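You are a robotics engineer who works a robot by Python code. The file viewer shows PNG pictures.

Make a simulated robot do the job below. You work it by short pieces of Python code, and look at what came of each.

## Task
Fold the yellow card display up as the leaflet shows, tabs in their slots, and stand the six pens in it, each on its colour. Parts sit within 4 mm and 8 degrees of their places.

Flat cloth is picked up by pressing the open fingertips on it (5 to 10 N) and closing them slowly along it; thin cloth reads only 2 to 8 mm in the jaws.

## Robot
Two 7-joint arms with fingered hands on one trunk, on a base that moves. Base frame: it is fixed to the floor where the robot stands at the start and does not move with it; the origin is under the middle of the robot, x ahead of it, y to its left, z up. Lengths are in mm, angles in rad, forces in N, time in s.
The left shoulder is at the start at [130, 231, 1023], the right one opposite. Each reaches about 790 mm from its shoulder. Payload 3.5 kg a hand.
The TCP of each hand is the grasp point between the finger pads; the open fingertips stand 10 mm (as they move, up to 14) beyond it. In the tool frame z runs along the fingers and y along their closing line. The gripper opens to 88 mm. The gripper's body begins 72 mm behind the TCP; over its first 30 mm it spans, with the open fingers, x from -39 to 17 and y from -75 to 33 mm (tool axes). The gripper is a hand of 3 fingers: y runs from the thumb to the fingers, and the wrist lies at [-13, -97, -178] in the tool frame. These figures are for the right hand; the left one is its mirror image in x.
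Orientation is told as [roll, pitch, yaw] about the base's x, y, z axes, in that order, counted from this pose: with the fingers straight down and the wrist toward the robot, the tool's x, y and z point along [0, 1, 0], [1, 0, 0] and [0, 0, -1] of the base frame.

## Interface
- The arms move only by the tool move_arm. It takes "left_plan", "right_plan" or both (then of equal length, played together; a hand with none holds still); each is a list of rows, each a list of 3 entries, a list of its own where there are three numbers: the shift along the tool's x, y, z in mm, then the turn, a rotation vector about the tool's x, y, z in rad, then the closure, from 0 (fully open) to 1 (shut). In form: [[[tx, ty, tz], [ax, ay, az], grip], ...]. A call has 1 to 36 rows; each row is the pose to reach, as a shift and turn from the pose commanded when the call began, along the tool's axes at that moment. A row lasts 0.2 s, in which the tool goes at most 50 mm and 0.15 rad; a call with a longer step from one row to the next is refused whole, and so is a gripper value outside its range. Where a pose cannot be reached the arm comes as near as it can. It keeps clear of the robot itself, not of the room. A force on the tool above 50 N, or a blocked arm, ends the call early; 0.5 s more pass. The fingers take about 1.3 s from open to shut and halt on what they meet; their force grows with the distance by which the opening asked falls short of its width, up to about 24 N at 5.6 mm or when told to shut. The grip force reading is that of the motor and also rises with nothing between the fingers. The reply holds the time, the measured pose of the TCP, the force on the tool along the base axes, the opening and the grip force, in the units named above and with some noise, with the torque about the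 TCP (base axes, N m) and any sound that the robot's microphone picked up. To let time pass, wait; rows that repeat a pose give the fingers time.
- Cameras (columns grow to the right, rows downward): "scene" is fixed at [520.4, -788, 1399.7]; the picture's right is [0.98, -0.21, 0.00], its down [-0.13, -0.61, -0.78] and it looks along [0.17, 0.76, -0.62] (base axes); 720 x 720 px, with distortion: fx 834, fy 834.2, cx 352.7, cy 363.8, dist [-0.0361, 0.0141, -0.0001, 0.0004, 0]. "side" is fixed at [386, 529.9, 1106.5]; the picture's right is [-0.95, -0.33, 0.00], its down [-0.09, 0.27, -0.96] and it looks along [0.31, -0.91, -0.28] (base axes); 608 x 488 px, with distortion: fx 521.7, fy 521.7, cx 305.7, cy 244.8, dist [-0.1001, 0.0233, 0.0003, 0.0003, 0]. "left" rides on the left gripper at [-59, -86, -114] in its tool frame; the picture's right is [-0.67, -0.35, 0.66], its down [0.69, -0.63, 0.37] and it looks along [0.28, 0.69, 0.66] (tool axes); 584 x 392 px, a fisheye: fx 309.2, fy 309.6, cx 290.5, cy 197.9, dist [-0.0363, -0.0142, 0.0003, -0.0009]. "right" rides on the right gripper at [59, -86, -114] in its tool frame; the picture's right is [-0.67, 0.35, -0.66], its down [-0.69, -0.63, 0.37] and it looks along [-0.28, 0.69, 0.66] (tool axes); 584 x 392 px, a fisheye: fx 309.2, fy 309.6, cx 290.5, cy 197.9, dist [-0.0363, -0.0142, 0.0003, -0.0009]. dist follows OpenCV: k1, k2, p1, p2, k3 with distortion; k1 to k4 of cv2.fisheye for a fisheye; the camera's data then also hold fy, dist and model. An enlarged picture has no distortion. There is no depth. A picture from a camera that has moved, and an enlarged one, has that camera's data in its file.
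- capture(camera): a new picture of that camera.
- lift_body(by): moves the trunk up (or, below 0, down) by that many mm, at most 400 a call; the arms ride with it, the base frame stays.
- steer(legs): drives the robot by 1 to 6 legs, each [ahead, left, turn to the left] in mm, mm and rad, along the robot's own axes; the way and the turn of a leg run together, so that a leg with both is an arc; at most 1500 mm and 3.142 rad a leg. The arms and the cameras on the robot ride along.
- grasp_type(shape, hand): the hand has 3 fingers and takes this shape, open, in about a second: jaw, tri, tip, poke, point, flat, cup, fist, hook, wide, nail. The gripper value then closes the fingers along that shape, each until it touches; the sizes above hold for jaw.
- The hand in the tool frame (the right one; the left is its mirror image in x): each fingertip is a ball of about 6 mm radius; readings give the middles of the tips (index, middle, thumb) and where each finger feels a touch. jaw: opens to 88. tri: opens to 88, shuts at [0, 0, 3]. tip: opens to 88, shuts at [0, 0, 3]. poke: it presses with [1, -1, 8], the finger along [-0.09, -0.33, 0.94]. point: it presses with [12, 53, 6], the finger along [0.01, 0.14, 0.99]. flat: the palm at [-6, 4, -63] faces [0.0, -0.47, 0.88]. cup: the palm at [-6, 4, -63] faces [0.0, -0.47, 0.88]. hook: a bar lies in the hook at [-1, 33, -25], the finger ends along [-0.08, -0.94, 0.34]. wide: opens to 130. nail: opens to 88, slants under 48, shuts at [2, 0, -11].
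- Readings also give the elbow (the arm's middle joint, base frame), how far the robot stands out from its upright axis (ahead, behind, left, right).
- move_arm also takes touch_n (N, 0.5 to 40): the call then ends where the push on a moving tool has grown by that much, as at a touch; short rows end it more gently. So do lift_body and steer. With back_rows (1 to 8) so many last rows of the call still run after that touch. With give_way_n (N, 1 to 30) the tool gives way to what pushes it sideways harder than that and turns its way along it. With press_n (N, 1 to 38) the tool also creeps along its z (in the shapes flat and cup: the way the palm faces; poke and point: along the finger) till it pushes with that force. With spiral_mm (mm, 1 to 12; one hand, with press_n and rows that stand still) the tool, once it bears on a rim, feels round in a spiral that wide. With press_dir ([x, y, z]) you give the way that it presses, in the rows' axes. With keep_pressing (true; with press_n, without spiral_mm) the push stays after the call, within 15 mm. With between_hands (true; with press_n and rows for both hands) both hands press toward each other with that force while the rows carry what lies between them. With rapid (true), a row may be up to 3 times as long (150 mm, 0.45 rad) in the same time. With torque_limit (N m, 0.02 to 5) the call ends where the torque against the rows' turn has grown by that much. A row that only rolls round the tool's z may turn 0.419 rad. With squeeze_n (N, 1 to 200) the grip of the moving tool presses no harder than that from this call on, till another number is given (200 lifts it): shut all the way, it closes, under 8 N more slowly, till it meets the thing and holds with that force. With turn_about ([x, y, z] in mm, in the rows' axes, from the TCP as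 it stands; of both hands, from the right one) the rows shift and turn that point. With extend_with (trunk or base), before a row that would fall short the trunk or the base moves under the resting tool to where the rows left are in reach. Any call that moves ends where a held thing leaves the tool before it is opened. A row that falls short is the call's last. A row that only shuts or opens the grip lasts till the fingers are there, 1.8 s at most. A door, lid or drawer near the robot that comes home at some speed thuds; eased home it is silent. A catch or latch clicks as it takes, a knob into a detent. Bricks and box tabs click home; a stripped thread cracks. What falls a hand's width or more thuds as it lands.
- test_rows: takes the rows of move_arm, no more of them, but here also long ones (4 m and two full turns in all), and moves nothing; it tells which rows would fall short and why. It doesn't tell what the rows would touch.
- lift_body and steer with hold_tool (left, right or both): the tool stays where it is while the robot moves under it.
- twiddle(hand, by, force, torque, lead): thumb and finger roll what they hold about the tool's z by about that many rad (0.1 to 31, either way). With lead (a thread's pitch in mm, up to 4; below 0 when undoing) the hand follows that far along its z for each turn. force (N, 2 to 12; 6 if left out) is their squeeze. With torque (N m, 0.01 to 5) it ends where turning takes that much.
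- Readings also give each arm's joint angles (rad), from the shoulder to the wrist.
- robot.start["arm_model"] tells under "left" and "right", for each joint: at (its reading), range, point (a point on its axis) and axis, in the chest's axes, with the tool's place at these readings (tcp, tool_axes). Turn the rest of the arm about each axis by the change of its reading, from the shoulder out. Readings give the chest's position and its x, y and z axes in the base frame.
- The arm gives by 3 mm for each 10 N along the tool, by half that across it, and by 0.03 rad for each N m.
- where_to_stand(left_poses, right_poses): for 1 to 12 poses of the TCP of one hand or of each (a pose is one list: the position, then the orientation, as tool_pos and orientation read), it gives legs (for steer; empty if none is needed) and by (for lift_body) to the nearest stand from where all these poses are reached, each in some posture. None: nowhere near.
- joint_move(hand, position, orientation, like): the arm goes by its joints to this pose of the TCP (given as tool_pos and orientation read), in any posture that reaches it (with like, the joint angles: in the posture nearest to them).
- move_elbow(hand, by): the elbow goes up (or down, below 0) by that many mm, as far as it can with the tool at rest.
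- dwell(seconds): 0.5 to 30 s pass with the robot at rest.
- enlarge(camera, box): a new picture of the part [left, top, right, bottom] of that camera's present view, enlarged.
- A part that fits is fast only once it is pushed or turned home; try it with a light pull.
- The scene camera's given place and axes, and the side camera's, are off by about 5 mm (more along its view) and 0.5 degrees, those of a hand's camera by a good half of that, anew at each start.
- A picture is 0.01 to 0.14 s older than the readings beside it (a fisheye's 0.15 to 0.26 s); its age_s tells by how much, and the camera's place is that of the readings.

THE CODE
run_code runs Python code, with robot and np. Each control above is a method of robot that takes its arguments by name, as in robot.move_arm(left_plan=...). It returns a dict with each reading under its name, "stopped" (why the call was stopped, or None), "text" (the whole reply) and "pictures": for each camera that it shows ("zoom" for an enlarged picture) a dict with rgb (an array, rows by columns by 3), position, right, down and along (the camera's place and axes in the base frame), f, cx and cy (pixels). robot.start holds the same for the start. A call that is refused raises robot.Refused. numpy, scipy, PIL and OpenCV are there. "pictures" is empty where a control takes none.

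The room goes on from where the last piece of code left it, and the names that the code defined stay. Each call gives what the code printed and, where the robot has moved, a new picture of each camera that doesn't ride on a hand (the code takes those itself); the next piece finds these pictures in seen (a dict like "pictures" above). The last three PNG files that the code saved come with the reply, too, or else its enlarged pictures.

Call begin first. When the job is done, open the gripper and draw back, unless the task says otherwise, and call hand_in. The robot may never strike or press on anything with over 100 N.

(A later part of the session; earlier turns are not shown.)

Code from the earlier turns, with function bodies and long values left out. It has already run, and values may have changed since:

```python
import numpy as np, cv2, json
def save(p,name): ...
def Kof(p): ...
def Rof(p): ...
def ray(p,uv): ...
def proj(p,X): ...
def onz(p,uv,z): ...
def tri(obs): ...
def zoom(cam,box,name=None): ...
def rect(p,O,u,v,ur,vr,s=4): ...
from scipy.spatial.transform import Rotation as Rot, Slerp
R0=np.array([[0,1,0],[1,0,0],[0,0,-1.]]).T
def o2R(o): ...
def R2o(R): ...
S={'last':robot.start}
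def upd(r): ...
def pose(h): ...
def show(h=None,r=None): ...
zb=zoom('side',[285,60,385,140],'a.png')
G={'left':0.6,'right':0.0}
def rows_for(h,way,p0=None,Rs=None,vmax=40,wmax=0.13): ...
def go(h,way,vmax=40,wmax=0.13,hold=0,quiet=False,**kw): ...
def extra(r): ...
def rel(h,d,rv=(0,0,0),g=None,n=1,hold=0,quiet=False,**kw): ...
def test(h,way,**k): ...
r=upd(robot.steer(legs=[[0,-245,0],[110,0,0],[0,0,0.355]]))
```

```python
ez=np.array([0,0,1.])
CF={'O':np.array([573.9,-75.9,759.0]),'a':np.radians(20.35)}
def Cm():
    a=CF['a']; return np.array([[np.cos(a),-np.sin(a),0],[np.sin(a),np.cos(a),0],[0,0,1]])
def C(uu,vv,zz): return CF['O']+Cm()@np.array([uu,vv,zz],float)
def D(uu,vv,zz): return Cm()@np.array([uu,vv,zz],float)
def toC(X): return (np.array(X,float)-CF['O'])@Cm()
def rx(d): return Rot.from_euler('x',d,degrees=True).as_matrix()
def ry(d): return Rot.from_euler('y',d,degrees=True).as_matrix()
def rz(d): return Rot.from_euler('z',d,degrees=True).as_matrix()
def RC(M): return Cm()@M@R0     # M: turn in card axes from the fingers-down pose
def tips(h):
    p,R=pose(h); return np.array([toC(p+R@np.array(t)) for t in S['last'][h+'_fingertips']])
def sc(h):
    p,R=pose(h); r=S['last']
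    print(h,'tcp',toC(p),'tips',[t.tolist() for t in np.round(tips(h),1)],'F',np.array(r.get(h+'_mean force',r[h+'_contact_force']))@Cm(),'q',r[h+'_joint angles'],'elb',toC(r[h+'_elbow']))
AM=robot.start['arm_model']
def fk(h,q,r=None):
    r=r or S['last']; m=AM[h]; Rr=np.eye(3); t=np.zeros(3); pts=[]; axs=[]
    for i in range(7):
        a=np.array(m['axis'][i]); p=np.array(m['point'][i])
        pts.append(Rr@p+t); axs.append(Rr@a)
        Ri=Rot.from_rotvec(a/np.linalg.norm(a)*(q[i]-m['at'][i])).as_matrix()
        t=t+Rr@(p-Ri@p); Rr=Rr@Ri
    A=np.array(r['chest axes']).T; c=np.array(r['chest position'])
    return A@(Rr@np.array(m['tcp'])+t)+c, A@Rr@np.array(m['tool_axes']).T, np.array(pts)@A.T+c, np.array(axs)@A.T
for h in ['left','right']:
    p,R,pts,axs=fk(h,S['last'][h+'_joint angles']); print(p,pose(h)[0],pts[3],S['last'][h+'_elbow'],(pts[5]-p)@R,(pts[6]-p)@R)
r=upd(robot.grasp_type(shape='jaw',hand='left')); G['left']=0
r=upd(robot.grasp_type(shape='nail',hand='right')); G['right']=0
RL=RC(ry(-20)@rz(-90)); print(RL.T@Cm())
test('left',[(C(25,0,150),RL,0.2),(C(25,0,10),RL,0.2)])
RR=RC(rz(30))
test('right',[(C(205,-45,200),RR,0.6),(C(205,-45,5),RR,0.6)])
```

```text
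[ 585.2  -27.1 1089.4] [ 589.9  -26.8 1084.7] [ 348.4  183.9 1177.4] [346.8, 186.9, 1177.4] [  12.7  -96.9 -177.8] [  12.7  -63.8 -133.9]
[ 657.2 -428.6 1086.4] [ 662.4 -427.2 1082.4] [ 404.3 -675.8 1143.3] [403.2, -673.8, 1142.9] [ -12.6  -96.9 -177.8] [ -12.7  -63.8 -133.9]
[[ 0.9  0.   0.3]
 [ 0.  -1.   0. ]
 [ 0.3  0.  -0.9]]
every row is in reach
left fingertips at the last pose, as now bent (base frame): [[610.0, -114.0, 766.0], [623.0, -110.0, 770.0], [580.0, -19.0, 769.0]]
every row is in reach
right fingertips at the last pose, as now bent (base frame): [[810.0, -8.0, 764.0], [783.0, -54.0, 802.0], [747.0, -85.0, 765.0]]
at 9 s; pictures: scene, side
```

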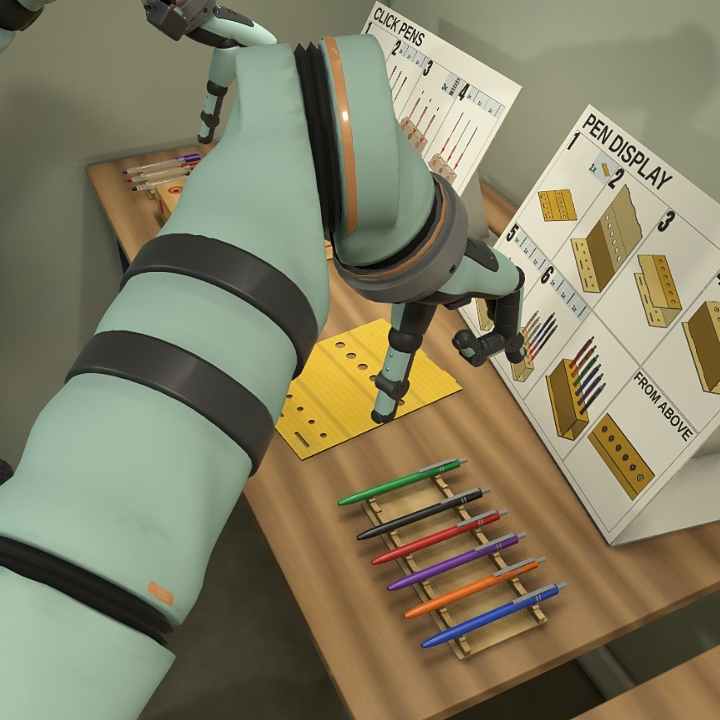

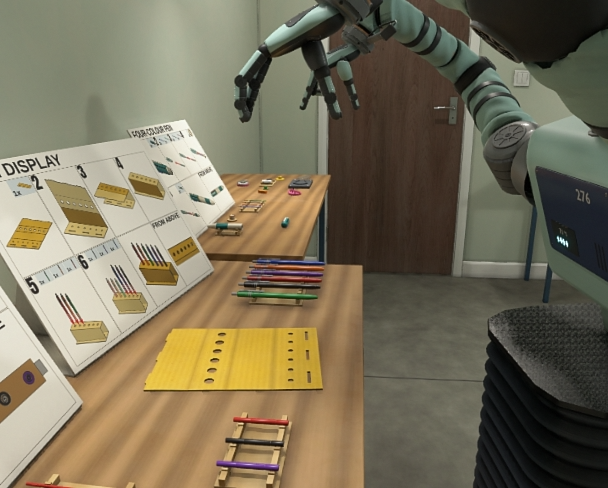

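```python
r=go('left',[(C(25,0,120),RL,0.2)],vmax=30,wmax=0.1); sc('left')
def cap(cam,name=None):
    p=robot.capture(camera=cam)['pictures'][cam]
    if name: save(p,name)
    return p
pl=cap('left','a.png'); pr=cap('right','b.png')
```

```text
left t 13.2 pos [595.4, -66.3, 878.2] ori [0.35, -0.002, -1.221] F [-0.1, 0.6, -0.4] T [0.0, 0.02, 0.01] w 71.2 gf 0.1 stop None
left tcp [ 23.5   1.5 119.2] tips [[19.5, -39.6, 114.7], [32.9, -39.4, 119.3], [25.0, 43.0, 115.4]] F [ 0.1  0.6 -0.4] q [1.428, 0.737, -0.705, 1.993, 1.721, -1.585, 0.173] elb [-94.1 349.1 168.1]
at 13 s; pictures: scene, side, a.png, b.png
```

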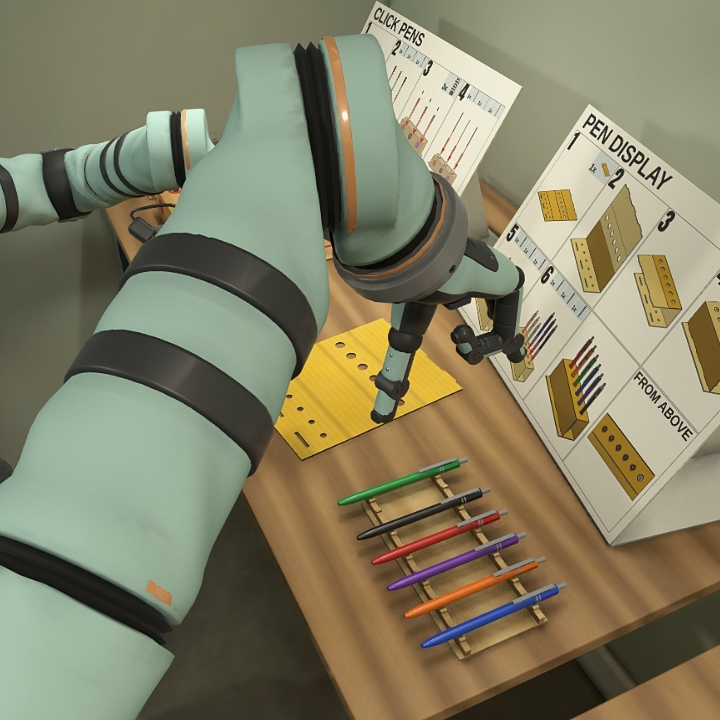

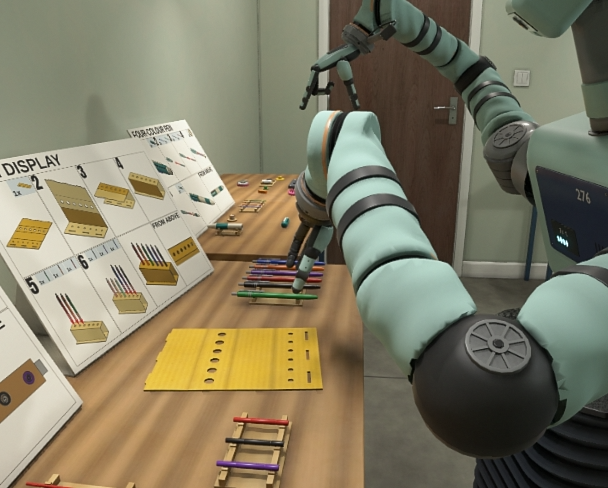

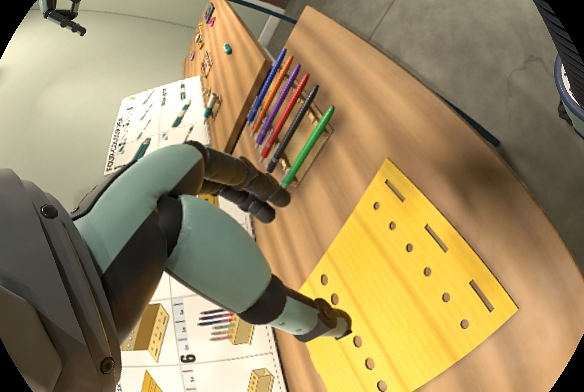

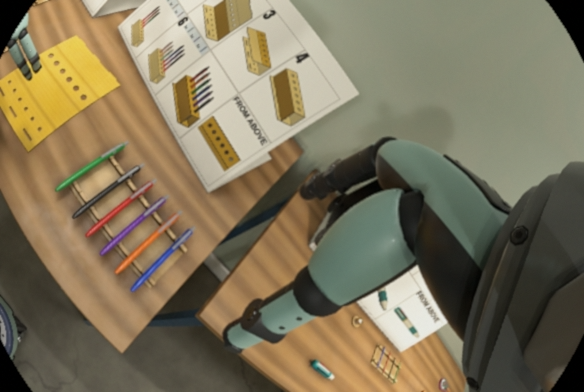

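```python
r=upd(robot.lift_body(by=90)); sc('left'); sc('right')
RL=RC(ry(-20)@rz(-90))
r=go('left',[(C(27,-8,40),RL,0.2)],vmax=30,wmax=0.1); sc('left')
r=go('left',[(C(27,-8,22),RL,0.2)],vmax=30,wmax=0.1); sc('left')
pl=cap('left','a.png')
```

```text
left tcp [ 25.5   0.7 208.5] tips [[22.1, -40.5, 203.1], [35.0, -40.3, 208.6], [26.9, 42.2, 204.7]] F [ 0.3  1.  -0.7] q [1.438, 0.784, -0.96, 1.82, 1.726, -1.264, -0.038] elb [-129.6  358.1  325.3]
right tcp [ -40.  -360.2  412. ] tips [[8.5, -359.1, 409.6], [-43.6, -367.9, 451.1], [-90.2, -360.8, 410.9]] F [ 0.4 -0.9  0.3] q [0.445, 2.25, 0.098, 1.868, 2.402, -1.297, 0.838] elb [-406.9 -470.9  540.1]
left t 16.5 pos [599.4, -73.4, 801.2] ori [0.346, 0.0, -1.211] F [-0.5, -0.9, -0.1] T [-0.01, 0.01, -0.01] w 71.2 gf 0.0 stop None
left tcp [24.8 -6.5 42.2] tips [[21.6, -47.7, 36.7], [34.6, -47.4, 42.1], [25.8, 35.0, 38.5]] F [-0.8 -0.7 -0.1] q [1.136, 0.639, -1.066, 1.689, 1.358, -1.018, -0.218] elb [-161.   347.8  220.6]
left t 17.1 pos [602.9, -74.9, 779.9] ori [0.343, 0.001, -1.219] F [-0.4, -0.1, 0.0] T [-0.01, 0.0, 0.01] w 71.2 gf 0.0 stop None
left tcp [27.5 -9.1 20.9] tips [[24.0, -50.3, 15.4], [37.0, -50.1, 20.8], [28.9, 32.4, 17.2]] F [-0.4  0.   0. ] q [1.114, 0.609, -1.079, 1.634, 1.344, -0.979, -0.278] elb [-161.   338.7  209.1]
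at 17 s; pictures: scene, side, a.png
```

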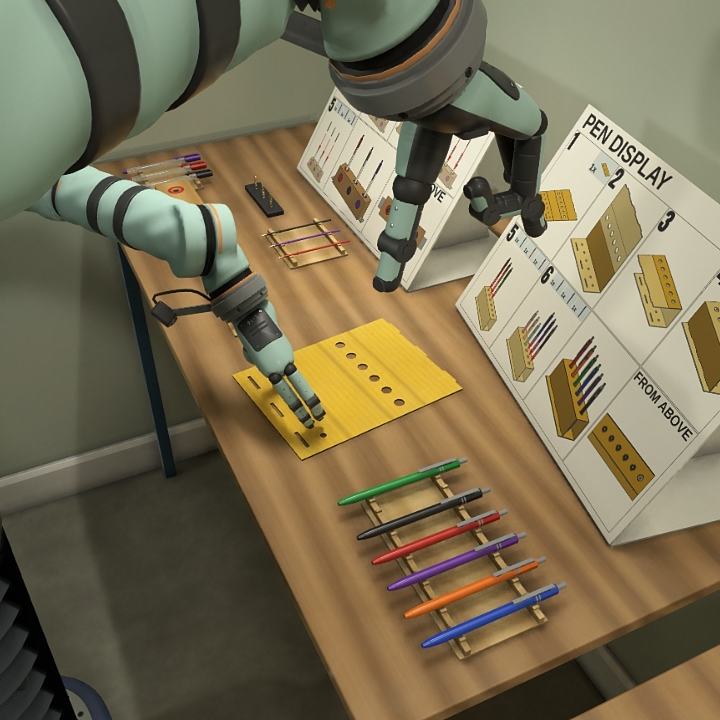

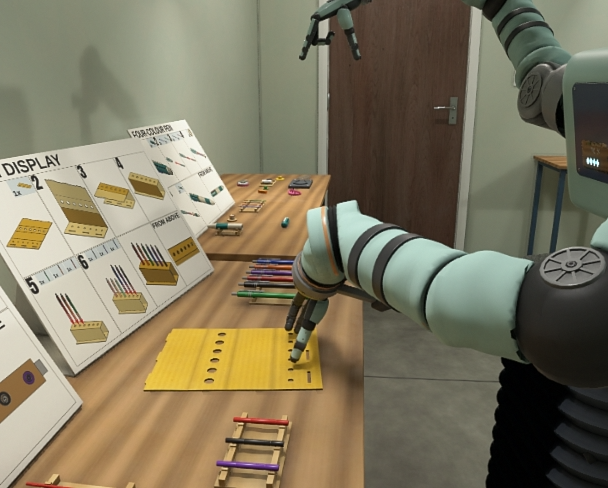

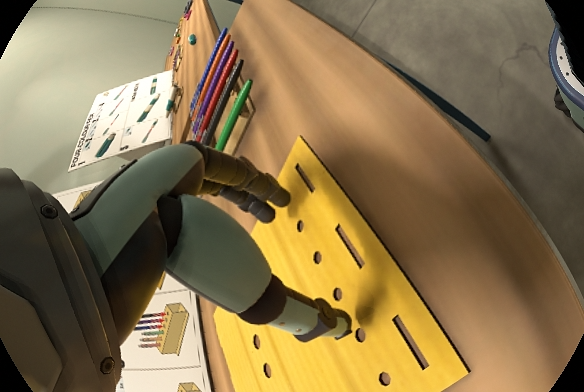

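```python
r=rel('left',(0,0,-3),rv=D(np.radians(-1.2),0,0)); sc('left')
r=rel('left',(0,0,-14),n=14,touch_n=2.5); sc('left')
def dirT(h,d): return (pose(h)[1].T@np.array(d,float)).tolist()
r=rel('left',(0,0,0),n=6,press_n=8,press_dir=dirT('left',(0,0,-1)),keep_pressing=True); sc('left'); print(r['text'])
```

```text
left t 17.7 pos [602.2, -75.4, 778.1] ori [0.347, -0.021, -1.221] F [0.5, 0.3, 0.5] T [0.0, 0.01, 0.03] w 71.2 gf 0.1 stop None
left tcp [26.7 -9.4 19.1] tips [[23.1, -50.7, 14.5], [36.1, -50.3, 19.9], [28.2, 32.0, 14.5]] F [0.6 0.1 0.5] q [1.098, 0.609, -1.072, 1.628, 1.339, -0.949, -0.302] elb [-165.3  339.6  208.8]
left t 19.9 pos [603.5, -76.4, 772.4] ori [0.347, -0.021, -1.221] F [0.2, 0.5, -0.6] T [0.0, 0.05, -0.01] w 71.5 gf 0.0 stop stopped in row 8 (left hand): the force on the tool changed by as much as was asked; the commanded pose now lies on the row's line, as far along as the tool got
  > stopped in row 8 (left hand): the force on the tool changed by as much as was asked; the commanded pose now lies on the row's line, as far along as the tool got
left tcp [ 27.6 -10.8  13.4] tips [[24.0, -52.0, 8.8], [36.9, -51.7, 14.2], [29.0, 30.6, 8.8]] F [ 0.4  0.4 -0.6] q [1.091, 0.602, -1.073, 1.618, 1.332, -0.941, -0.311] elb [-168.1  340.1  207.6]
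left t 21.6 pos [604.7, -75.4, 772.8] ori [0.351, -0.023, -1.219] F [-0.1, -0.1, 9.1] T [0.06, 0.06, 0.1] w 70.1 gf 0.0 stop None
  > left_mean force: [-0.7, 0.03, 7.57]
  > left_still pressing with: 8
  > left_touch: [[-8.5, 46.2, 9.6], -, [-2.6, -47.6, 7.1]]
  > right_mean force: [-0.08, -0.15, 0.16]
left tcp [ 29.1 -10.2  13.8] tips [[25.5, -51.5, 9.9], [38.5, -51.2, 14.7], [29.6, 31.6, 11.3]] F [-0.6  0.3  7.6] q [1.089, 0.602, -1.073, 1.614, 1.33, -0.937, -0.314] elb [-164.4  339.4  205.1]
time: 21.6
left_tool_pos: [604.7, -75.4, 772.8]
left_orientation: [0.351, -0.023, -1.219]
left_contact_force: [-0.1, -0.1, 9.1]
left_mean force: [-0.7, 0.03, 7.57]
left_still pressing with: 8
left_wrist_torque: [0.06, 0.06, 0.1]
left_grip_width: 70.1
left_grasp_force: 0.0
left_shape: jaw
left_fingertips: [[-4.9, 41.2, 3.4], [9.0, 40.9, 3.3], [-0.1, -41.9, 1.6]]
left_touch: [[-8.5, 46.2, 9.6], -, [-2.6, -47.6, 7.1]]
left_joint angles: [1.089, 0.602, -1.073, 1.614, 1.33, -0.937, -0.314]
left_elbow: [301.7, 185.1, 964.1]
right_tool_pos: [661.6, -429.6, 1170.9]
right_orientation: [0.003, 0.002, 0.36]
right_contact_force: [-0.5, 0.2, 0.6]
right_mean force: [-0.08, -0.15, 0.16]
right_wrist_torque: [-0.01, -0.02, -0.03]
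right_grip_width: 87.4
right_grasp_force: 0.1
right_shape: nail
right_fingertips: [[0.8, 48.5, 2.3], [-7.6, -3.8, -39.1], [-0.4, -50.2, 1.2]]
right_joint angles: [0.447, 2.25, 0.098, 1.866, 2.407, -1.3, 0.836]
right_elbow: [357.5, -657.2, 1299.1]
left joints allow a turn about the tool's z of: [4.014, -1.745]
trunk travel left (down, up): [-190.0, 265.0]
robot x, y, heading: [111.2, -244.6, 0.361]
stands out: [539.0, 264.0, 403.0, 550.0]
chest position: [136.3, -236.9, 1111.3]
chest axes: [[0.9196, 0.3461, -0.1862], [-0.352, 0.936, 0.001], [0.1746, 0.0646, 0.9825]]
at 22 s; pictures: scene, side
```

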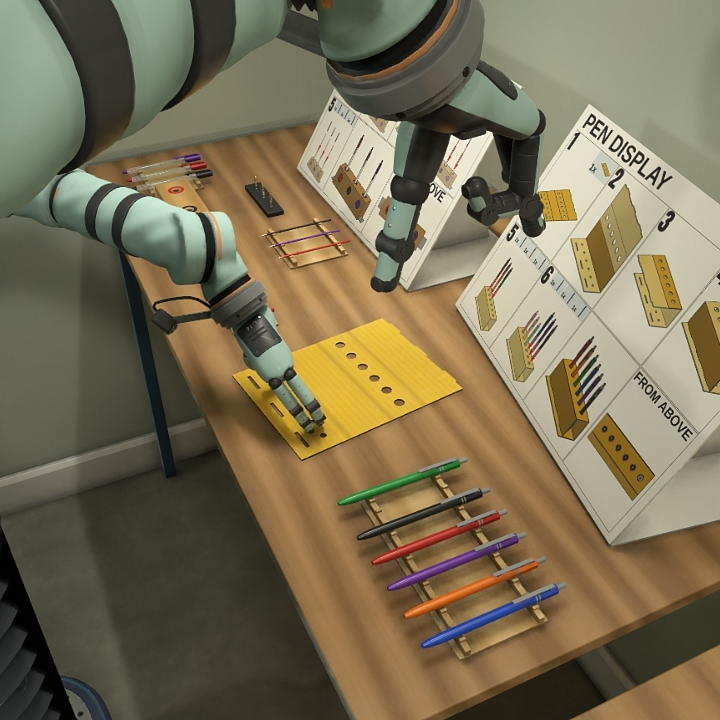

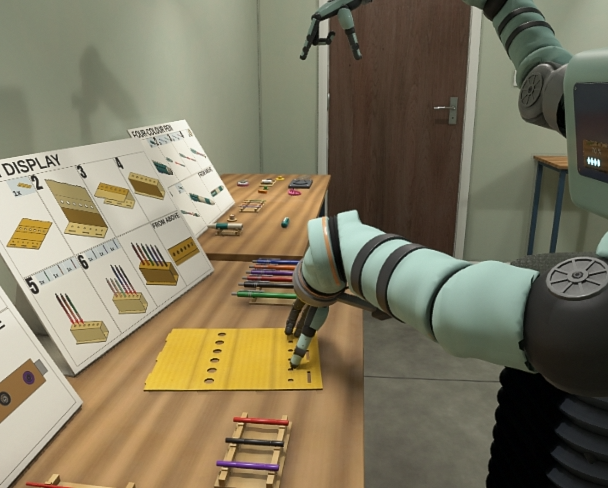

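```python
RR=RC(rz(45))
def tcp_for(pt,R,tool_pt): return np.array(pt)-R@np.array(tool_pt,float)
it=np.array([1.5,23.6,-10.8])
pa=tcp_for(C(236,-76,120),RR,it)
r=go('right',[(C(120,-250,300),RC(rz(20)),0.6),(pa,RR,0.6)],vmax=35,wmax=0.1); sc('right')
r=go('right',[(tcp_for(C(236,-76,25),RR,it),RR,0.6)],vmax=25,wmax=0.1); sc('right'); sc('left')
pr=cap('right','a.png')
```

```text
right t 24.5 pos [773.0, -260.8, 1053.5] ori [0.001, -0.002, 0.722] F [-1.2, -0.2, -0.7] T [0.01, 0.01, -0.02] w 35.2 gf 0.0 stop None
  > left_still pressing with: 8
  > left_touch: [[-9.0, 44.8, 8.7], -, [-3.0, -47.7, 9.2]]
  > right hand out of reach, approached as far as the arm can: row 8 (row 8: joint 1, 2 at its end (1 is at the shoulder); short by 23.0 mm and 0.035 rad)
right tcp [ 122.4 -242.6  294.5] tips [[143.3, -232.7, 304.8], [121.5, -251.1, 333.6], [99.4, -249.4, 305.4]] F [-1.2  0.2 -0.7] q [-1.164, 2.553, 1.504, 1.36, 2.096, -1.08, 0.522] elb [-223.2 -414.9  466.4]
right t 25.1 pos [771.3, -259.4, 1048.9] ori [0.0, -0.001, 0.721] F [0.3, 0.3, -0.3] T [0.01, 0.01, 0.01] w 35.2 gf 0.0 stop None
  > left_still pressing with: 8
  > left_touch: [[-8.9, 45.8, 8.8], -, [-3.0, -47.6, 8.4]]
  > right hand out of reach, approached as far as the arm can: row 1 (row 1: joint 1, 2 at its end (1 is at the shoulder); short by 20.0 mm and 0.017 rad)
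right tcp [ 121.3 -240.7  289.9] tips [[142.2, -230.8, 300.2], [120.4, -249.2, 329.0], [98.3, -247.5, 300.8]] F [ 0.4  0.2 -0.3] q [-1.168, 2.557, 1.499, 1.363, 2.087, -1.07, 0.525] elb [-221.7 -416.   466.7]
left tcp [ 29.  -10.4  14.3] tips [[25.3, -51.4, 10.7], [38.4, -51.4, 15.1], [30.2, 29.9, 10.8]] F [0.  0.1 7.3] q [1.084, 0.6, -1.077, 1.614, 1.323, -0.934, -0.312] elb [-167.8  338.5  206.1]
at 25 s; pictures: scene, side, a.png
```

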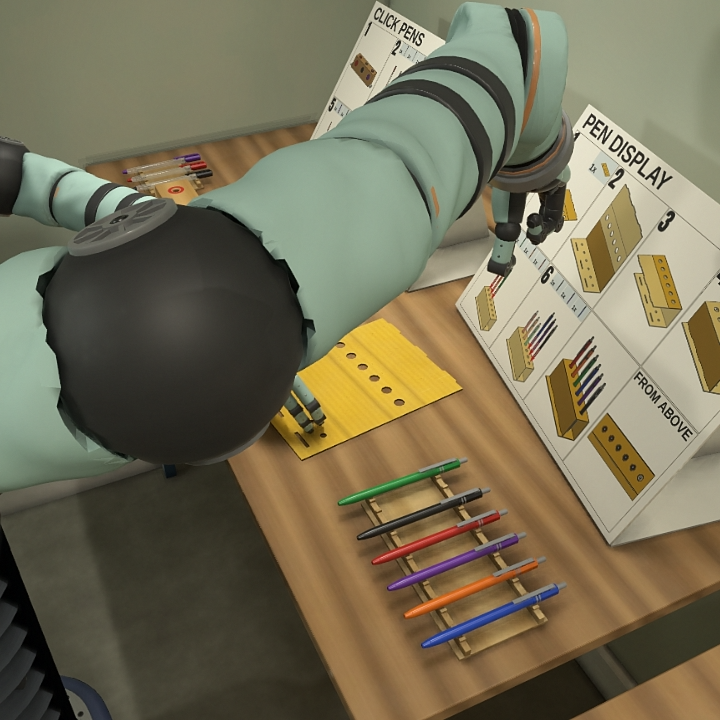

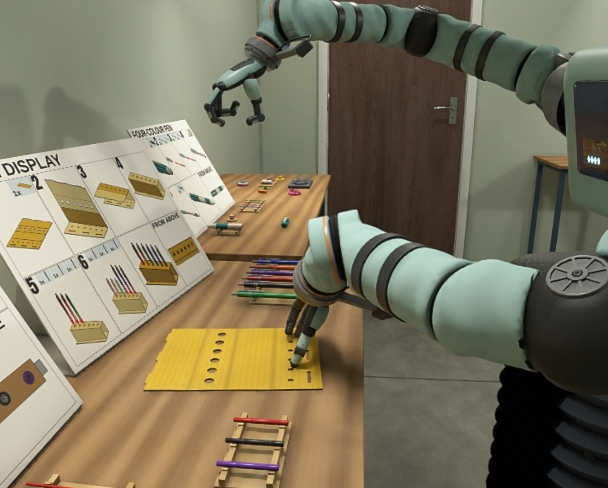

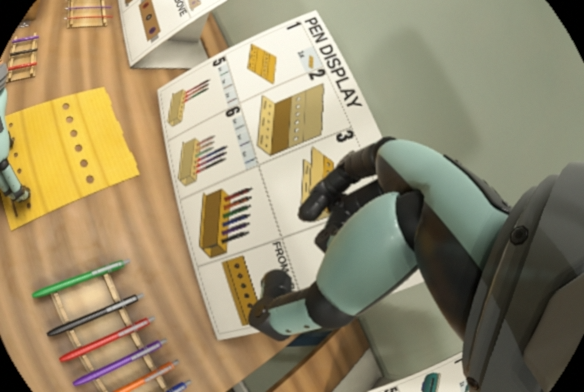

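```python
zoom('right',[190,170,280,260],'a.png'); zoom('right',[250,70,340,160],'b.png')
from scipy.optimize import least_squares
def ik(h,p,R,q0,wq=0.02,qref=None,r=None):
    rg=np.array(AM[h]['range']); qref=np.array(q0 if qref is None else qref)
    def f(q):
        pp,RR_,pts,_=fk(h,q,r)
        return np.r_[(pp-p)/100,Rot.from_matrix(R.T@RR_).as_rotvec(),wq*(q-qref)]
    s=least_squares(f,np.clip(q0,rg[:,0]+0.06,rg[:,1]-0.06),bounds=(rg[:,0]+0.05,rg[:,1]-0.05))
    pp,RR_,pts,_=fk(h,s.x,r)
    return s.x,np.linalg.norm(pp-p),np.linalg.norm(Rot.from_matrix(R.T@RR_).as_rotvec()),pts
np.set_printoptions(precision=2)
qn=np.array([1.1,0.8,-0.8,1.4,1.5,-1.0,0.5])
for nm,pp,Rr in [('here',pose('right')[0],pose('right')[1]),('mid',C(120,-200,200),RR),('pa',pa,RR),('low',tcp_for(C(236,-76,8),RR,it),RR)]:
    q,e,ea,pts=ik('right',pp,Rr,qn); print(nm,q,round(e,1),round(ea,3),toC(pts[3]),toC(pts[5]))
```

```text
here [ 1.43  1.17 -0.82  1.56  1.82 -1.52  0.78] 0.0 0.0 [-189.43 -442.14  377.16] [  35.12 -287.24  467.56]
mid [ 1.25  1.02 -0.75  1.49  1.86 -1.38  0.26] 0.0 0.0 [-178.07 -425.51  316.23] [  60.38 -277.38  377.8 ]
pa [ 1.43  0.43 -0.77  0.64  1.65 -1.19 -0.14] 0.1 0.002 [-113.6  -257.58  291.26] [ 160.43 -171.09  286.97]
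low [ 1.39  0.23 -0.72  0.21  1.65 -0.89 -0.59] 3.0 0.048 [-122.37 -202.88  262.59] [ 148.83 -169.82  173.41]
at 25 s; pictures: a.png, b.png
```

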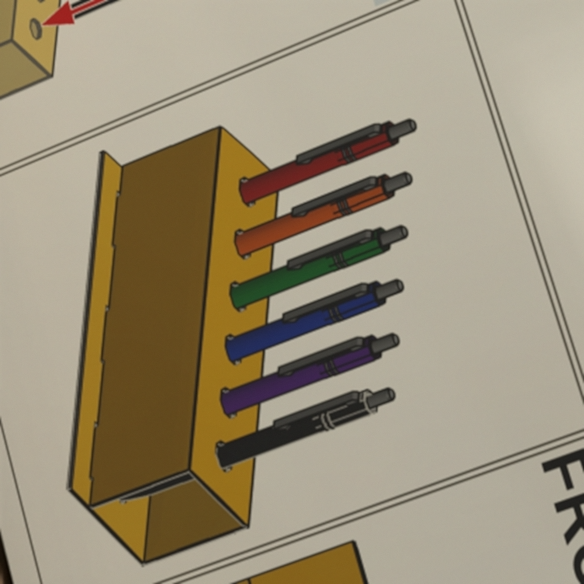

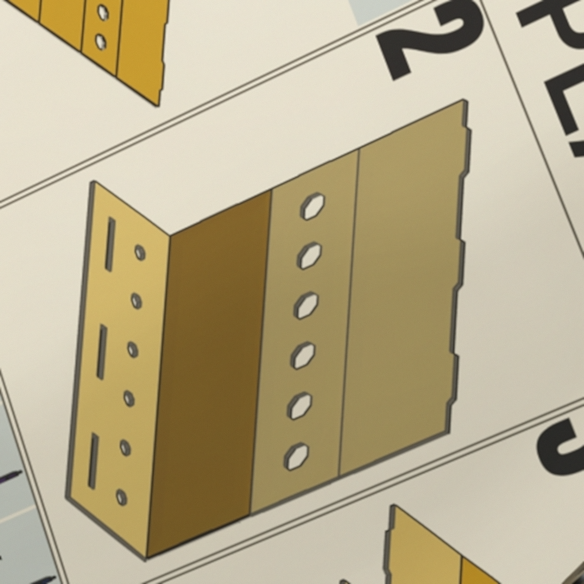

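```python
class Short(Exception): pass
_go=go
def go(h,way,**kw):
    r=_go(h,way,**kw)
    if 'out of reach' in r['text'] or (r['stopped'] and 'touch_n' not in kw): raise Short(r['stopped'] or 'short')
    return r
def jm(h,p,R,like):
    r=upd(robot.joint_move(hand=h,position=np.array(p).tolist(),orientation=R2o(R).tolist(),like=np.array(like).tolist())); extra(r); sc(h); return r
pm=C(60,-230,250); q,e,ea,pts=ik('right',pm,RR,qn); print(q,e)
jm('right',pm,RR,q)
r=rel('left',(0,0,40),n=3); sc('left')
r=upd(robot.steer(legs=[[85,0,0]],hold_tool='left')); print(r['text']); sc('left'); sc('right')
```

```text
[ 1.22  1.26 -0.69  1.74  2.01 -1.42  0.36] 0.0135584860381556
  > left_still pressing with: 8
  > left_touch: [[-7.4, 45.3, 9.0], -, [-3.0, -46.7, 9.2]]
right tcp [  59.76 -231.11  249.  ] tips [[75.7, -213.0, 258.6], [62.6, -239.2, 288.1], [41.6, -246.7, 260.0]] F [-0.54 -0.01  0.3 ] q [1.216, 1.271, -0.682, 1.763, 2.014, -1.424, 0.37] elb [-224.09 -477.37  353.2 ]
left t 29.8 pos [602.9, -74.6, 810.0] ori [0.349, -0.022, -1.219] F [0.4, 0.3, -0.1] T [0.0, 0.02, 0.0] w 70.6 gf 0.1 stop None
left tcp [27.64 -8.87 51.  ] tips [[24.2, -50.0, 47.2], [37.1, -49.8, 51.9], [28.7, 32.4, 47.3]] F [ 0.48  0.14 -0.1 ] q [1.143, 0.642, -1.058, 1.689, 1.377, -1.004, -0.236] elb [-157.03  346.43  225.6 ]
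time: 32.4
left_tool_pos: [602.9, -75.0, 810.1]
left_orientation: [0.349, -0.022, -1.219]
left_contact_force: [-0.1, 0.5, 0.0]
left_wrist_torque: [0.0, 0.01, 0.04]
left_grip_width: 70.7
left_grasp_force: 0.0
left_shape: jaw
left_fingertips: [[-4.7, 41.1, 3.3], [9.0, 40.9, 3.3], [-0.1, -41.3, 2.9]]
left_joint angles: [1.04, 0.7, -1.087, 2.023, 1.161, -1.115, 0.086]
left_elbow: [356.3, 233.5, 966.1]
right_tool_pos: [790.7, -241.3, 1008.5]
right_orientation: [0.005, 0.002, 1.141]
right_contact_force: [0.2, 0.5, -0.1]
right_wrist_torque: [-0.02, 0.03, 0.02]
right_grip_width: 35.2
right_grasp_force: 0.2
right_shape: nail
right_fingertips: [[1.5, 24.1, -9.6], [-7.6, -3.8, -39.1], [1.9, -23.9, -10.9]]
right_joint angles: [1.215, 1.272, -0.681, 1.765, 2.014, -1.422, 0.374]
right_elbow: [607.5, -568.8, 1110.9]
trunk travel left (down, up): [-191.0, 263.0]
robot x, y, heading: [187.8, -216.0, 0.357]
stands out: [596.0, 244.0, 429.0, 550.0]
chest position: [218.4, -206.1, 1112.5]
chest axes: [[0.9197, 0.346, -0.1858], [-0.352, 0.936, 0.0008], [0.1742, 0.0647, 0.9826]]
left tcp [27.5  -9.24 51.1 ] tips [[24.1, -50.4, 47.3], [37.0, -50.2, 52.0], [28.5, 32.0, 47.4]] F [0.08 0.5  0.  ] q [1.04, 0.7, -1.087, 2.023, 1.161, -1.115, 0.086] elb [-96.42 365.76 207.1 ]
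right tcp [ 145.75 -230.47  249.5 ] tips [[161.8, -212.4, 259.1], [148.6, -238.6, 288.6], [127.6, -246.1, 260.5]] F [ 0.36  0.4  -0.1 ] q [1.215, 1.272, -0.681, 1.765, 2.014, -1.422, 0.374] elb [-139.91 -473.82  351.9 ]
at 32 s; pictures: scene, side
```

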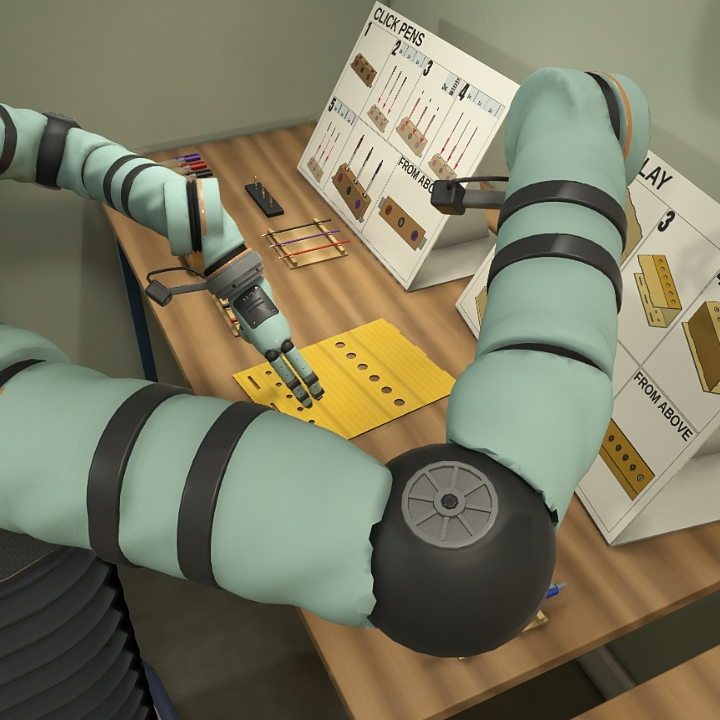

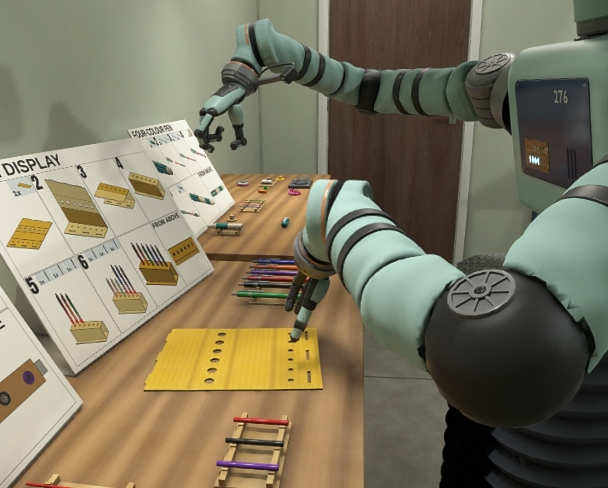

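```python
RL=pose('left')[1]
go('left',[(C(27,-12,21),RL,0.2)],vmax=15,quiet=True)
r=rel('left',(0,0,-10),n=10,touch_n=2.5,quiet=True)
r=rel('left',(0,0,0),n=6,press_n=10,press_dir=dirT('left',(0,0,-1)),keep_pressing=True); sc('left')
r=go('right',[(pa,RR,0.6)],vmax=30,wmax=0.1); sc('right')
r=go('right',[(tcp_for(C(236,-76,25),RR,it),RR,0.6)],vmax=25,wmax=0.1); sc('right'); sc('left')
pr=cap('right','a.png'); zoom('side',[110,270,260,390],'b.png')
```

```text
> left_touch: [[-8.4, 45.2, 9.1], -, [-3.1, -48.3, 9.0]]
  > stopped in row 9 (left hand): the force on the tool changed by as much as was asked; the commanded pose now lies on the row's line, as far along as the tool got
left t 37.5 pos [603.6, -77.8, 772.9] ori [0.351, -0.022, -1.216] F [-0.4, -0.1, 10.2] T [-0.13, 0.0, 0.02] w 68.7 gf 0.1 stop None
  > left_mean force: [-0.53, -0.26, 8.42]
  > left_still pressing with: 10
  > left_touch: [[-7.8, 45.1, 9.3], -, [-1.6, -46.4, 8.5]]
  > right_mean force: [0.29, 0.29, 0.04]
left tcp [ 27.19 -12.11  13.9 ] tips [[23.5, -53.8, 10.8], [36.8, -53.0, 14.8], [29.1, 29.9, 11.2]] F [-0.59 -0.06  8.42] q [0.977, 0.66, -1.117, 1.946, 1.077, -1.038, 0.019] elb [-106.68  364.55  187.3 ]
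right t 39.6 pos [812.9, -85.1, 868.5] ori [-0.003, 0.003, 1.142] F [0.3, 0.0, -0.5] T [0.02, -0.01, -0.01] w 35.2 gf 0.1 stop None
  > left_still pressing with: 10
  > left_touch: [[-9.2, 45.7, 9.0], -, [-3.0, -47.9, 7.5]]
right tcp [220.88 -91.74 109.5 ] tips [[236.8, -73.6, 119.0], [223.6, -99.6, 148.6], [202.7, -107.3, 120.5]] F [ 0.28 -0.1  -0.5 ] q [1.241, 0.73, -0.878, 1.382, 1.543, -1.22, 0.353] elb [ -60.47 -355.14  268.9 ]
right t 40.9 pos [813.4, -87.4, 774.4] ori [0.001, -0.007, 1.146] F [-0.6, -0.2, 0.3] T [-0.01, 0.01, 0.03] w 35.2 gf 0.0 stop None
  > left_still pressing with: 10
  > left_touch: [[-8.2, 44.5, 8.5], -, [-3.8, -46.6, 7.9]]
right tcp [220.55 -94.07  15.4 ] tips [[236.4, -75.9, 25.2], [223.1, -102.3, 54.5], [202.3, -109.8, 26.1]] F [-0.63  0.02  0.3 ] q [1.11, 0.632, -0.897, 1.244, 1.415, -1.026, 0.182] elb [ -77.76 -339.34  219.8 ]
left tcp [ 27.56 -12.25  14.3 ] tips [[23.7, -53.1, 10.6], [37.0, -53.2, 15.2], [29.6, 28.7, 10.7]] F [-0.72 -1.65  9.6 ] q [0.979, 0.66, -1.117, 1.946, 1.079, -1.042, 0.019] elb [-105.77  365.28  187.3 ]
at 41 s; pictures: scene, side, a.png, b.png
```

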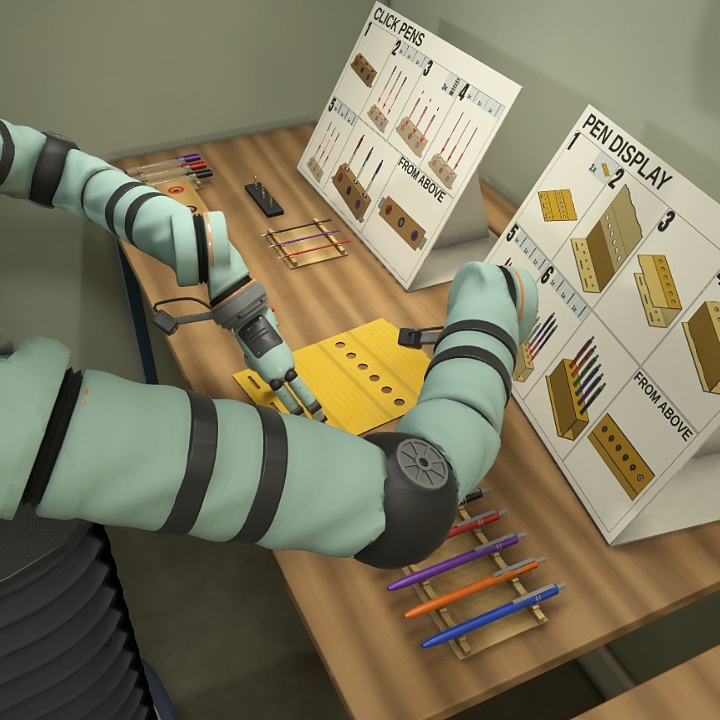

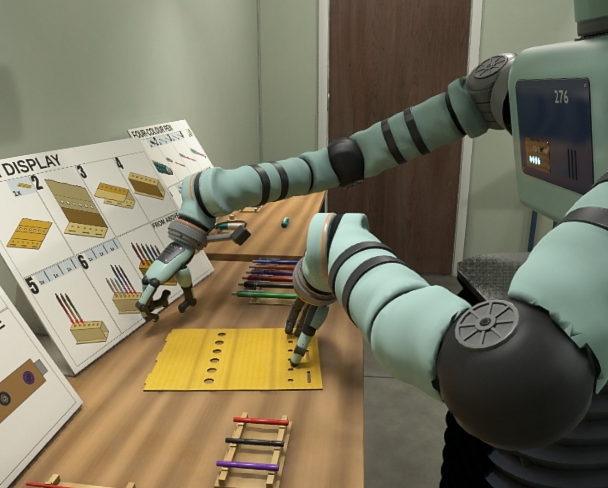

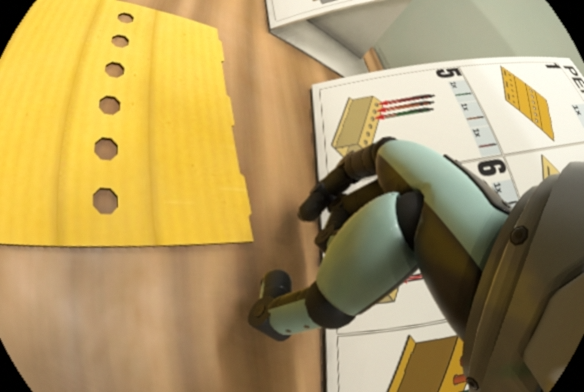

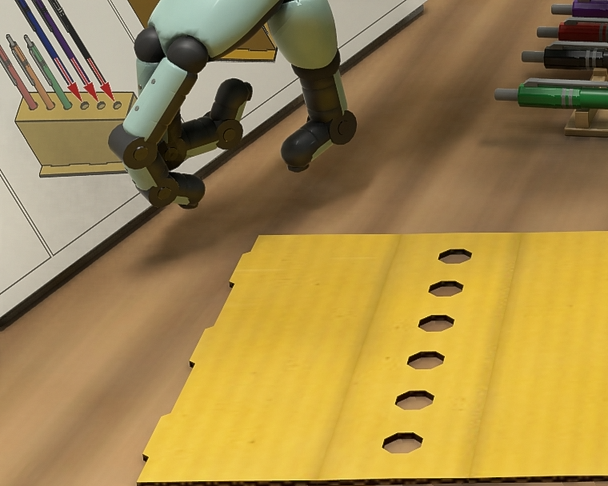

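```python
r=rel('right',D(-5,-1,-10),n=2,quiet=True); sc('right')
r=rel('right',(0,0,-12),n=12,touch_n=1.5); sc('right')
r=rel('right',(0,0,0),n=5,press_n=2,press_dir=dirT('right',(0,0,-1))); sc('right')
zoom('side',[130,295,210,359],'b.png'); zoom('right',[220,170,340,290],'a.png')
```

```text
> left_still pressing with: 10
  > left_touch: [[-7.1, 45.0, 9.2], -, [-2.5, -48.0, 8.6]]
right tcp [214.59 -95.48   5.2 ] tips [[230.5, -77.4, 15.0], [217.1, -103.8, 44.3], [196.4, -111.2, 15.9]] F [ 0.46 -0.49  0.  ] q [1.086, 0.635, -0.901, 1.257, 1.393, -1.007, 0.18] elb [ -76.53 -341.5   216.7 ]
right t 44.5 pos [808.7, -89.8, 755.6] ori [0.001, -0.007, 1.144] F [0.1, 1.0, 0.7] T [0.05, -0.02, -0.02] w 35.2 gf 0.0 stop stopped in row 11 (right hand): the force on the tool changed by as much as was asked; the commanded pose now lies on the row's line, as far along as the tool got
  > left_still pressing with: 10
  > left_touch: [[-7.1, 45.0, 8.9], -, [-3.0, -47.4, 8.1]]
  > stopped in row 11 (right hand): the force on the tool changed by as much as was asked; the commanded pose now lies on the row's line, as far along as the tool got
right tcp [215.31 -94.69  -3.4 ] tips [[231.2, -76.6, 6.4], [217.9, -103.0, 35.7], [197.1, -110.4, 7.3]] F [0.44 0.9  0.7 ] q [1.077, 0.623, -0.902, 1.239, 1.384, -0.99, 0.164] elb [ -81.77 -340.09  213.6 ]
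right t 45.8 pos [807.6, -89.5, 755.0] ori [0.001, -0.007, 1.146] F [-1.7, -0.3, 3.0] T [0.04, -0.06, 0.03] w 34.4 gf 0.0 stop None
  > left_mean force: [0.36, 1.01, 10.42]
  > left_still pressing with: 10
  > left_touch: [[-8.2, 44.9, 9.3], -, [-2.7, -47.2, 9.3]]
  > right_mean force: [-0.6, 0.04, 2.01]
  > right_touch: [[3.6, 21.3, -4.8], -, -]
right tcp [214.38 -94.02  -4.  ] tips [[229.2, -76.7, 7.4], [217.0, -102.3, 35.1], [196.9, -109.9, 6.8]] F [-0.55  0.25  2.01] q [1.077, 0.618, -0.902, 1.232, 1.386, -0.988, 0.159] elb [ -79.48 -340.51  211.7 ]
at 46 s; pictures: scene, side, b.png, a.png
```

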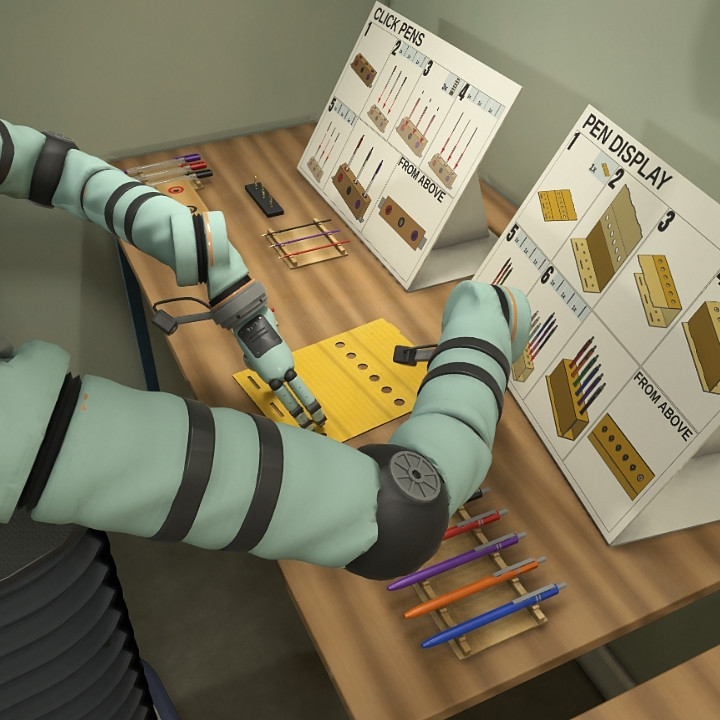

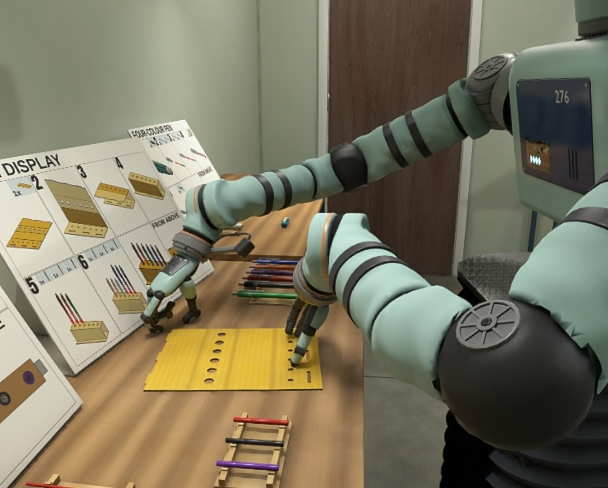

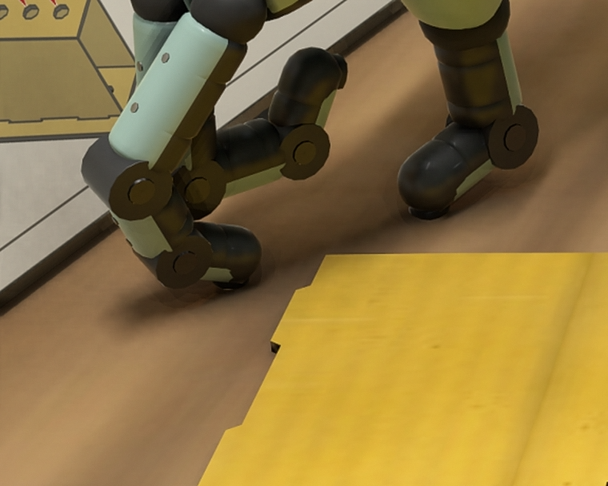

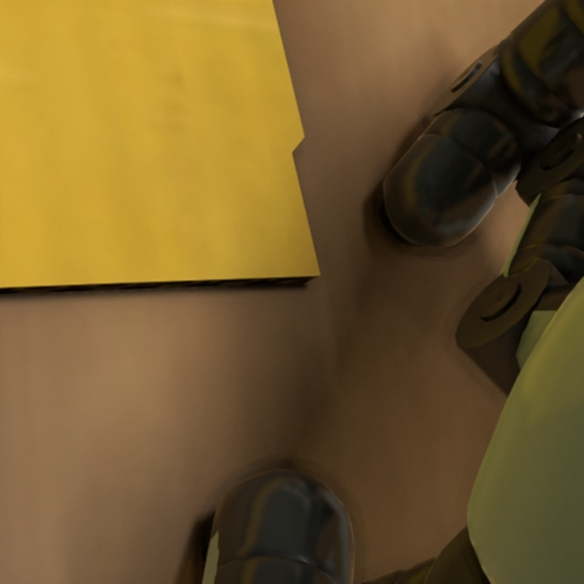

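```python
def extra(r):
    std=('time','_tool_pos','_orientation','_contact_force','_wrist_torque','_grip_width','_grasp_force','_shape','_fingertips','_joint angles','_elbow','trunk travel','robot x','stands out','chest ','joints allow','mean force','still pressing','left_touch','right_touch')
    for l in r['text'].split('\n'):
        if not any(s in l.split(':')[0] for s in std): print('  >',l)
def brief(h):
    r=S['last']; print(h[0],'tcp',toC(pose(h)[0]),'tip0',tips(h)[0],'F',np.array(r.get(h+'_mean force',r[h+'_contact_force']))@Cm(),'w',r[h+'_grip_width'],'touch',r.get(h+'_touch'),'press',r.get('left_still pressing with'))
for i,d in enumerate([4,2,1.5,1.5,1.5,1.5]):
    r=rel('right',D(-d,0,0),n=2,hold=3,quiet=True,press_n=1.5,press_dir=dirT('right',(0,0,-1))); brief('right')
    F=np.array(r['right_mean force'])@Cm()
    if F[0]>2.5: break
zoom('side',[130,295,210,359],'b.png'); zoom('right',[220,170,340,290],'a.png')
```

```text
r tcp [210.83 -95.26  -2.9 ] tip0 [225.64 -77.95   8.46] F [ 0.31 -0.04  1.99] w 35.4 touch None press 10
r tcp [208.63 -94.02  -4.1 ] tip0 [223.39 -76.69   7.31] F [0.15 0.72 2.36] w 34.8 touch [[3.7, 19.9, -4.7], None, None] press 10
r tcp [207.98 -94.31  -3.3 ] tip0 [224.07 -76.74   7.62] F [ 0.52 -0.62  2.64] w 35.8 touch [[4.0, 21.5, -4.4], None, None] press 10
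r tcp [205.91 -94.72  -4.2 ] tip0 [222.63 -77.33   7.37] F [-0.04 -0.01  0.06] w 36.7 touch None press 10
r tcp [204.2  -94.73  -3.  ] tip0 [219.92 -76.93   7.52] F [0.7  0.35 2.96] w 35.7 touch [[3.8, 21.2, -4.3], None, None] press 10
r tcp [204.23 -94.95  -2.1 ] tip0 [219.68 -77.14   8.77] F [0.15 0.19 0.65] w 36.1 touch [[3.8, 21.7, -4.1], None, None] press 10
at 54 s; pictures: scene, side, b.png, a.png
```

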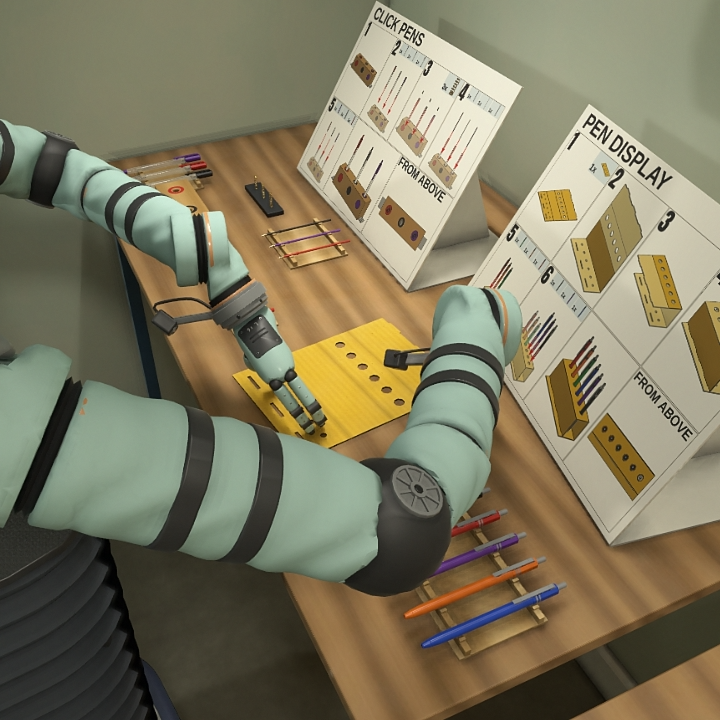

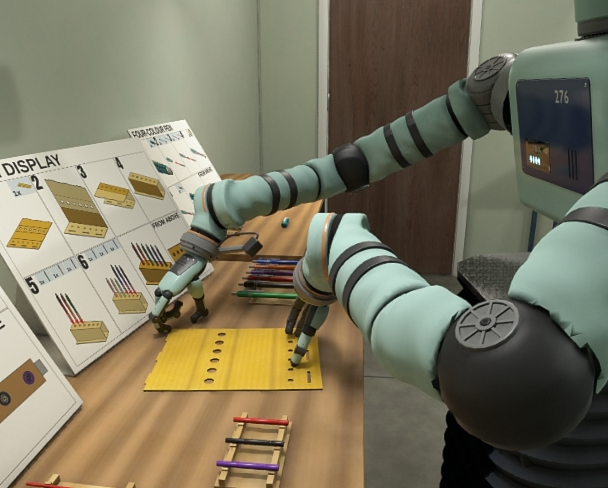

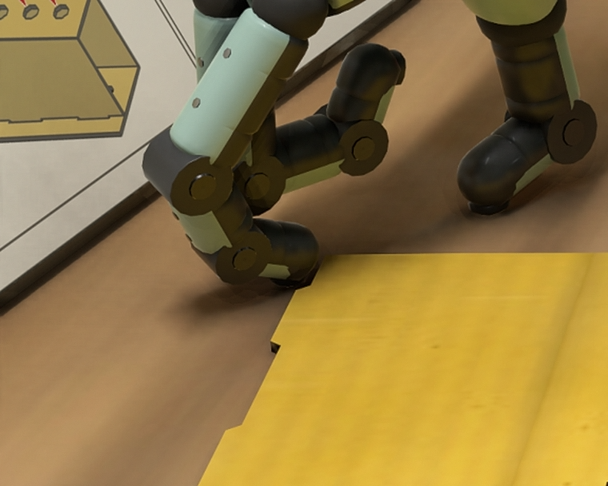

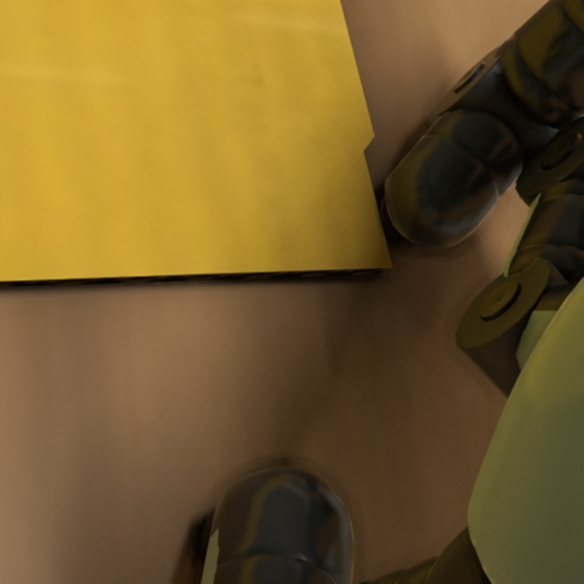

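```python
for i,d in enumerate([1.5,1.2,1.2,1.2,1.2]):
    r=rel('right',D(-d,0,0),n=2,hold=4,quiet=True,press_n=2,press_dir=dirT('right',(0,0,-1))); brief('right')
    F=np.array(r['right_mean force'])@Cm()
    if F[0]>2.5: break
brief('left')
zoom('side',[130,295,210,359],'b.png'); zoom('right',[220,170,340,290],'a.png')
```

```text
r tcp [202.17 -95.89  -4.1 ] tip0 [217.55 -78.86   6.56] F [ 0.94 -0.08  2.17] w 36.2 touch [[3.7, 21.2, -5.0], None, None] press 10
r tcp [201.34 -95.26  -2.  ] tip0 [217.34 -78.41   8.74] F [ 2.61 -1.25  2.32] w 36.8 touch [[4.2, 21.9, -3.8], None, None] press 10
l tcp [ 26.85 -10.71  13.1 ] tip0 [ 22.8  -50.87   9.49] F [ 0.24  1.49 10.73] w 69.4 touch [[-8.3, 45.1, 8.7], None, [-3.2, -47.5, 7.8]] press 10
at 57 s; pictures: scene, side, b.png, a.png
```

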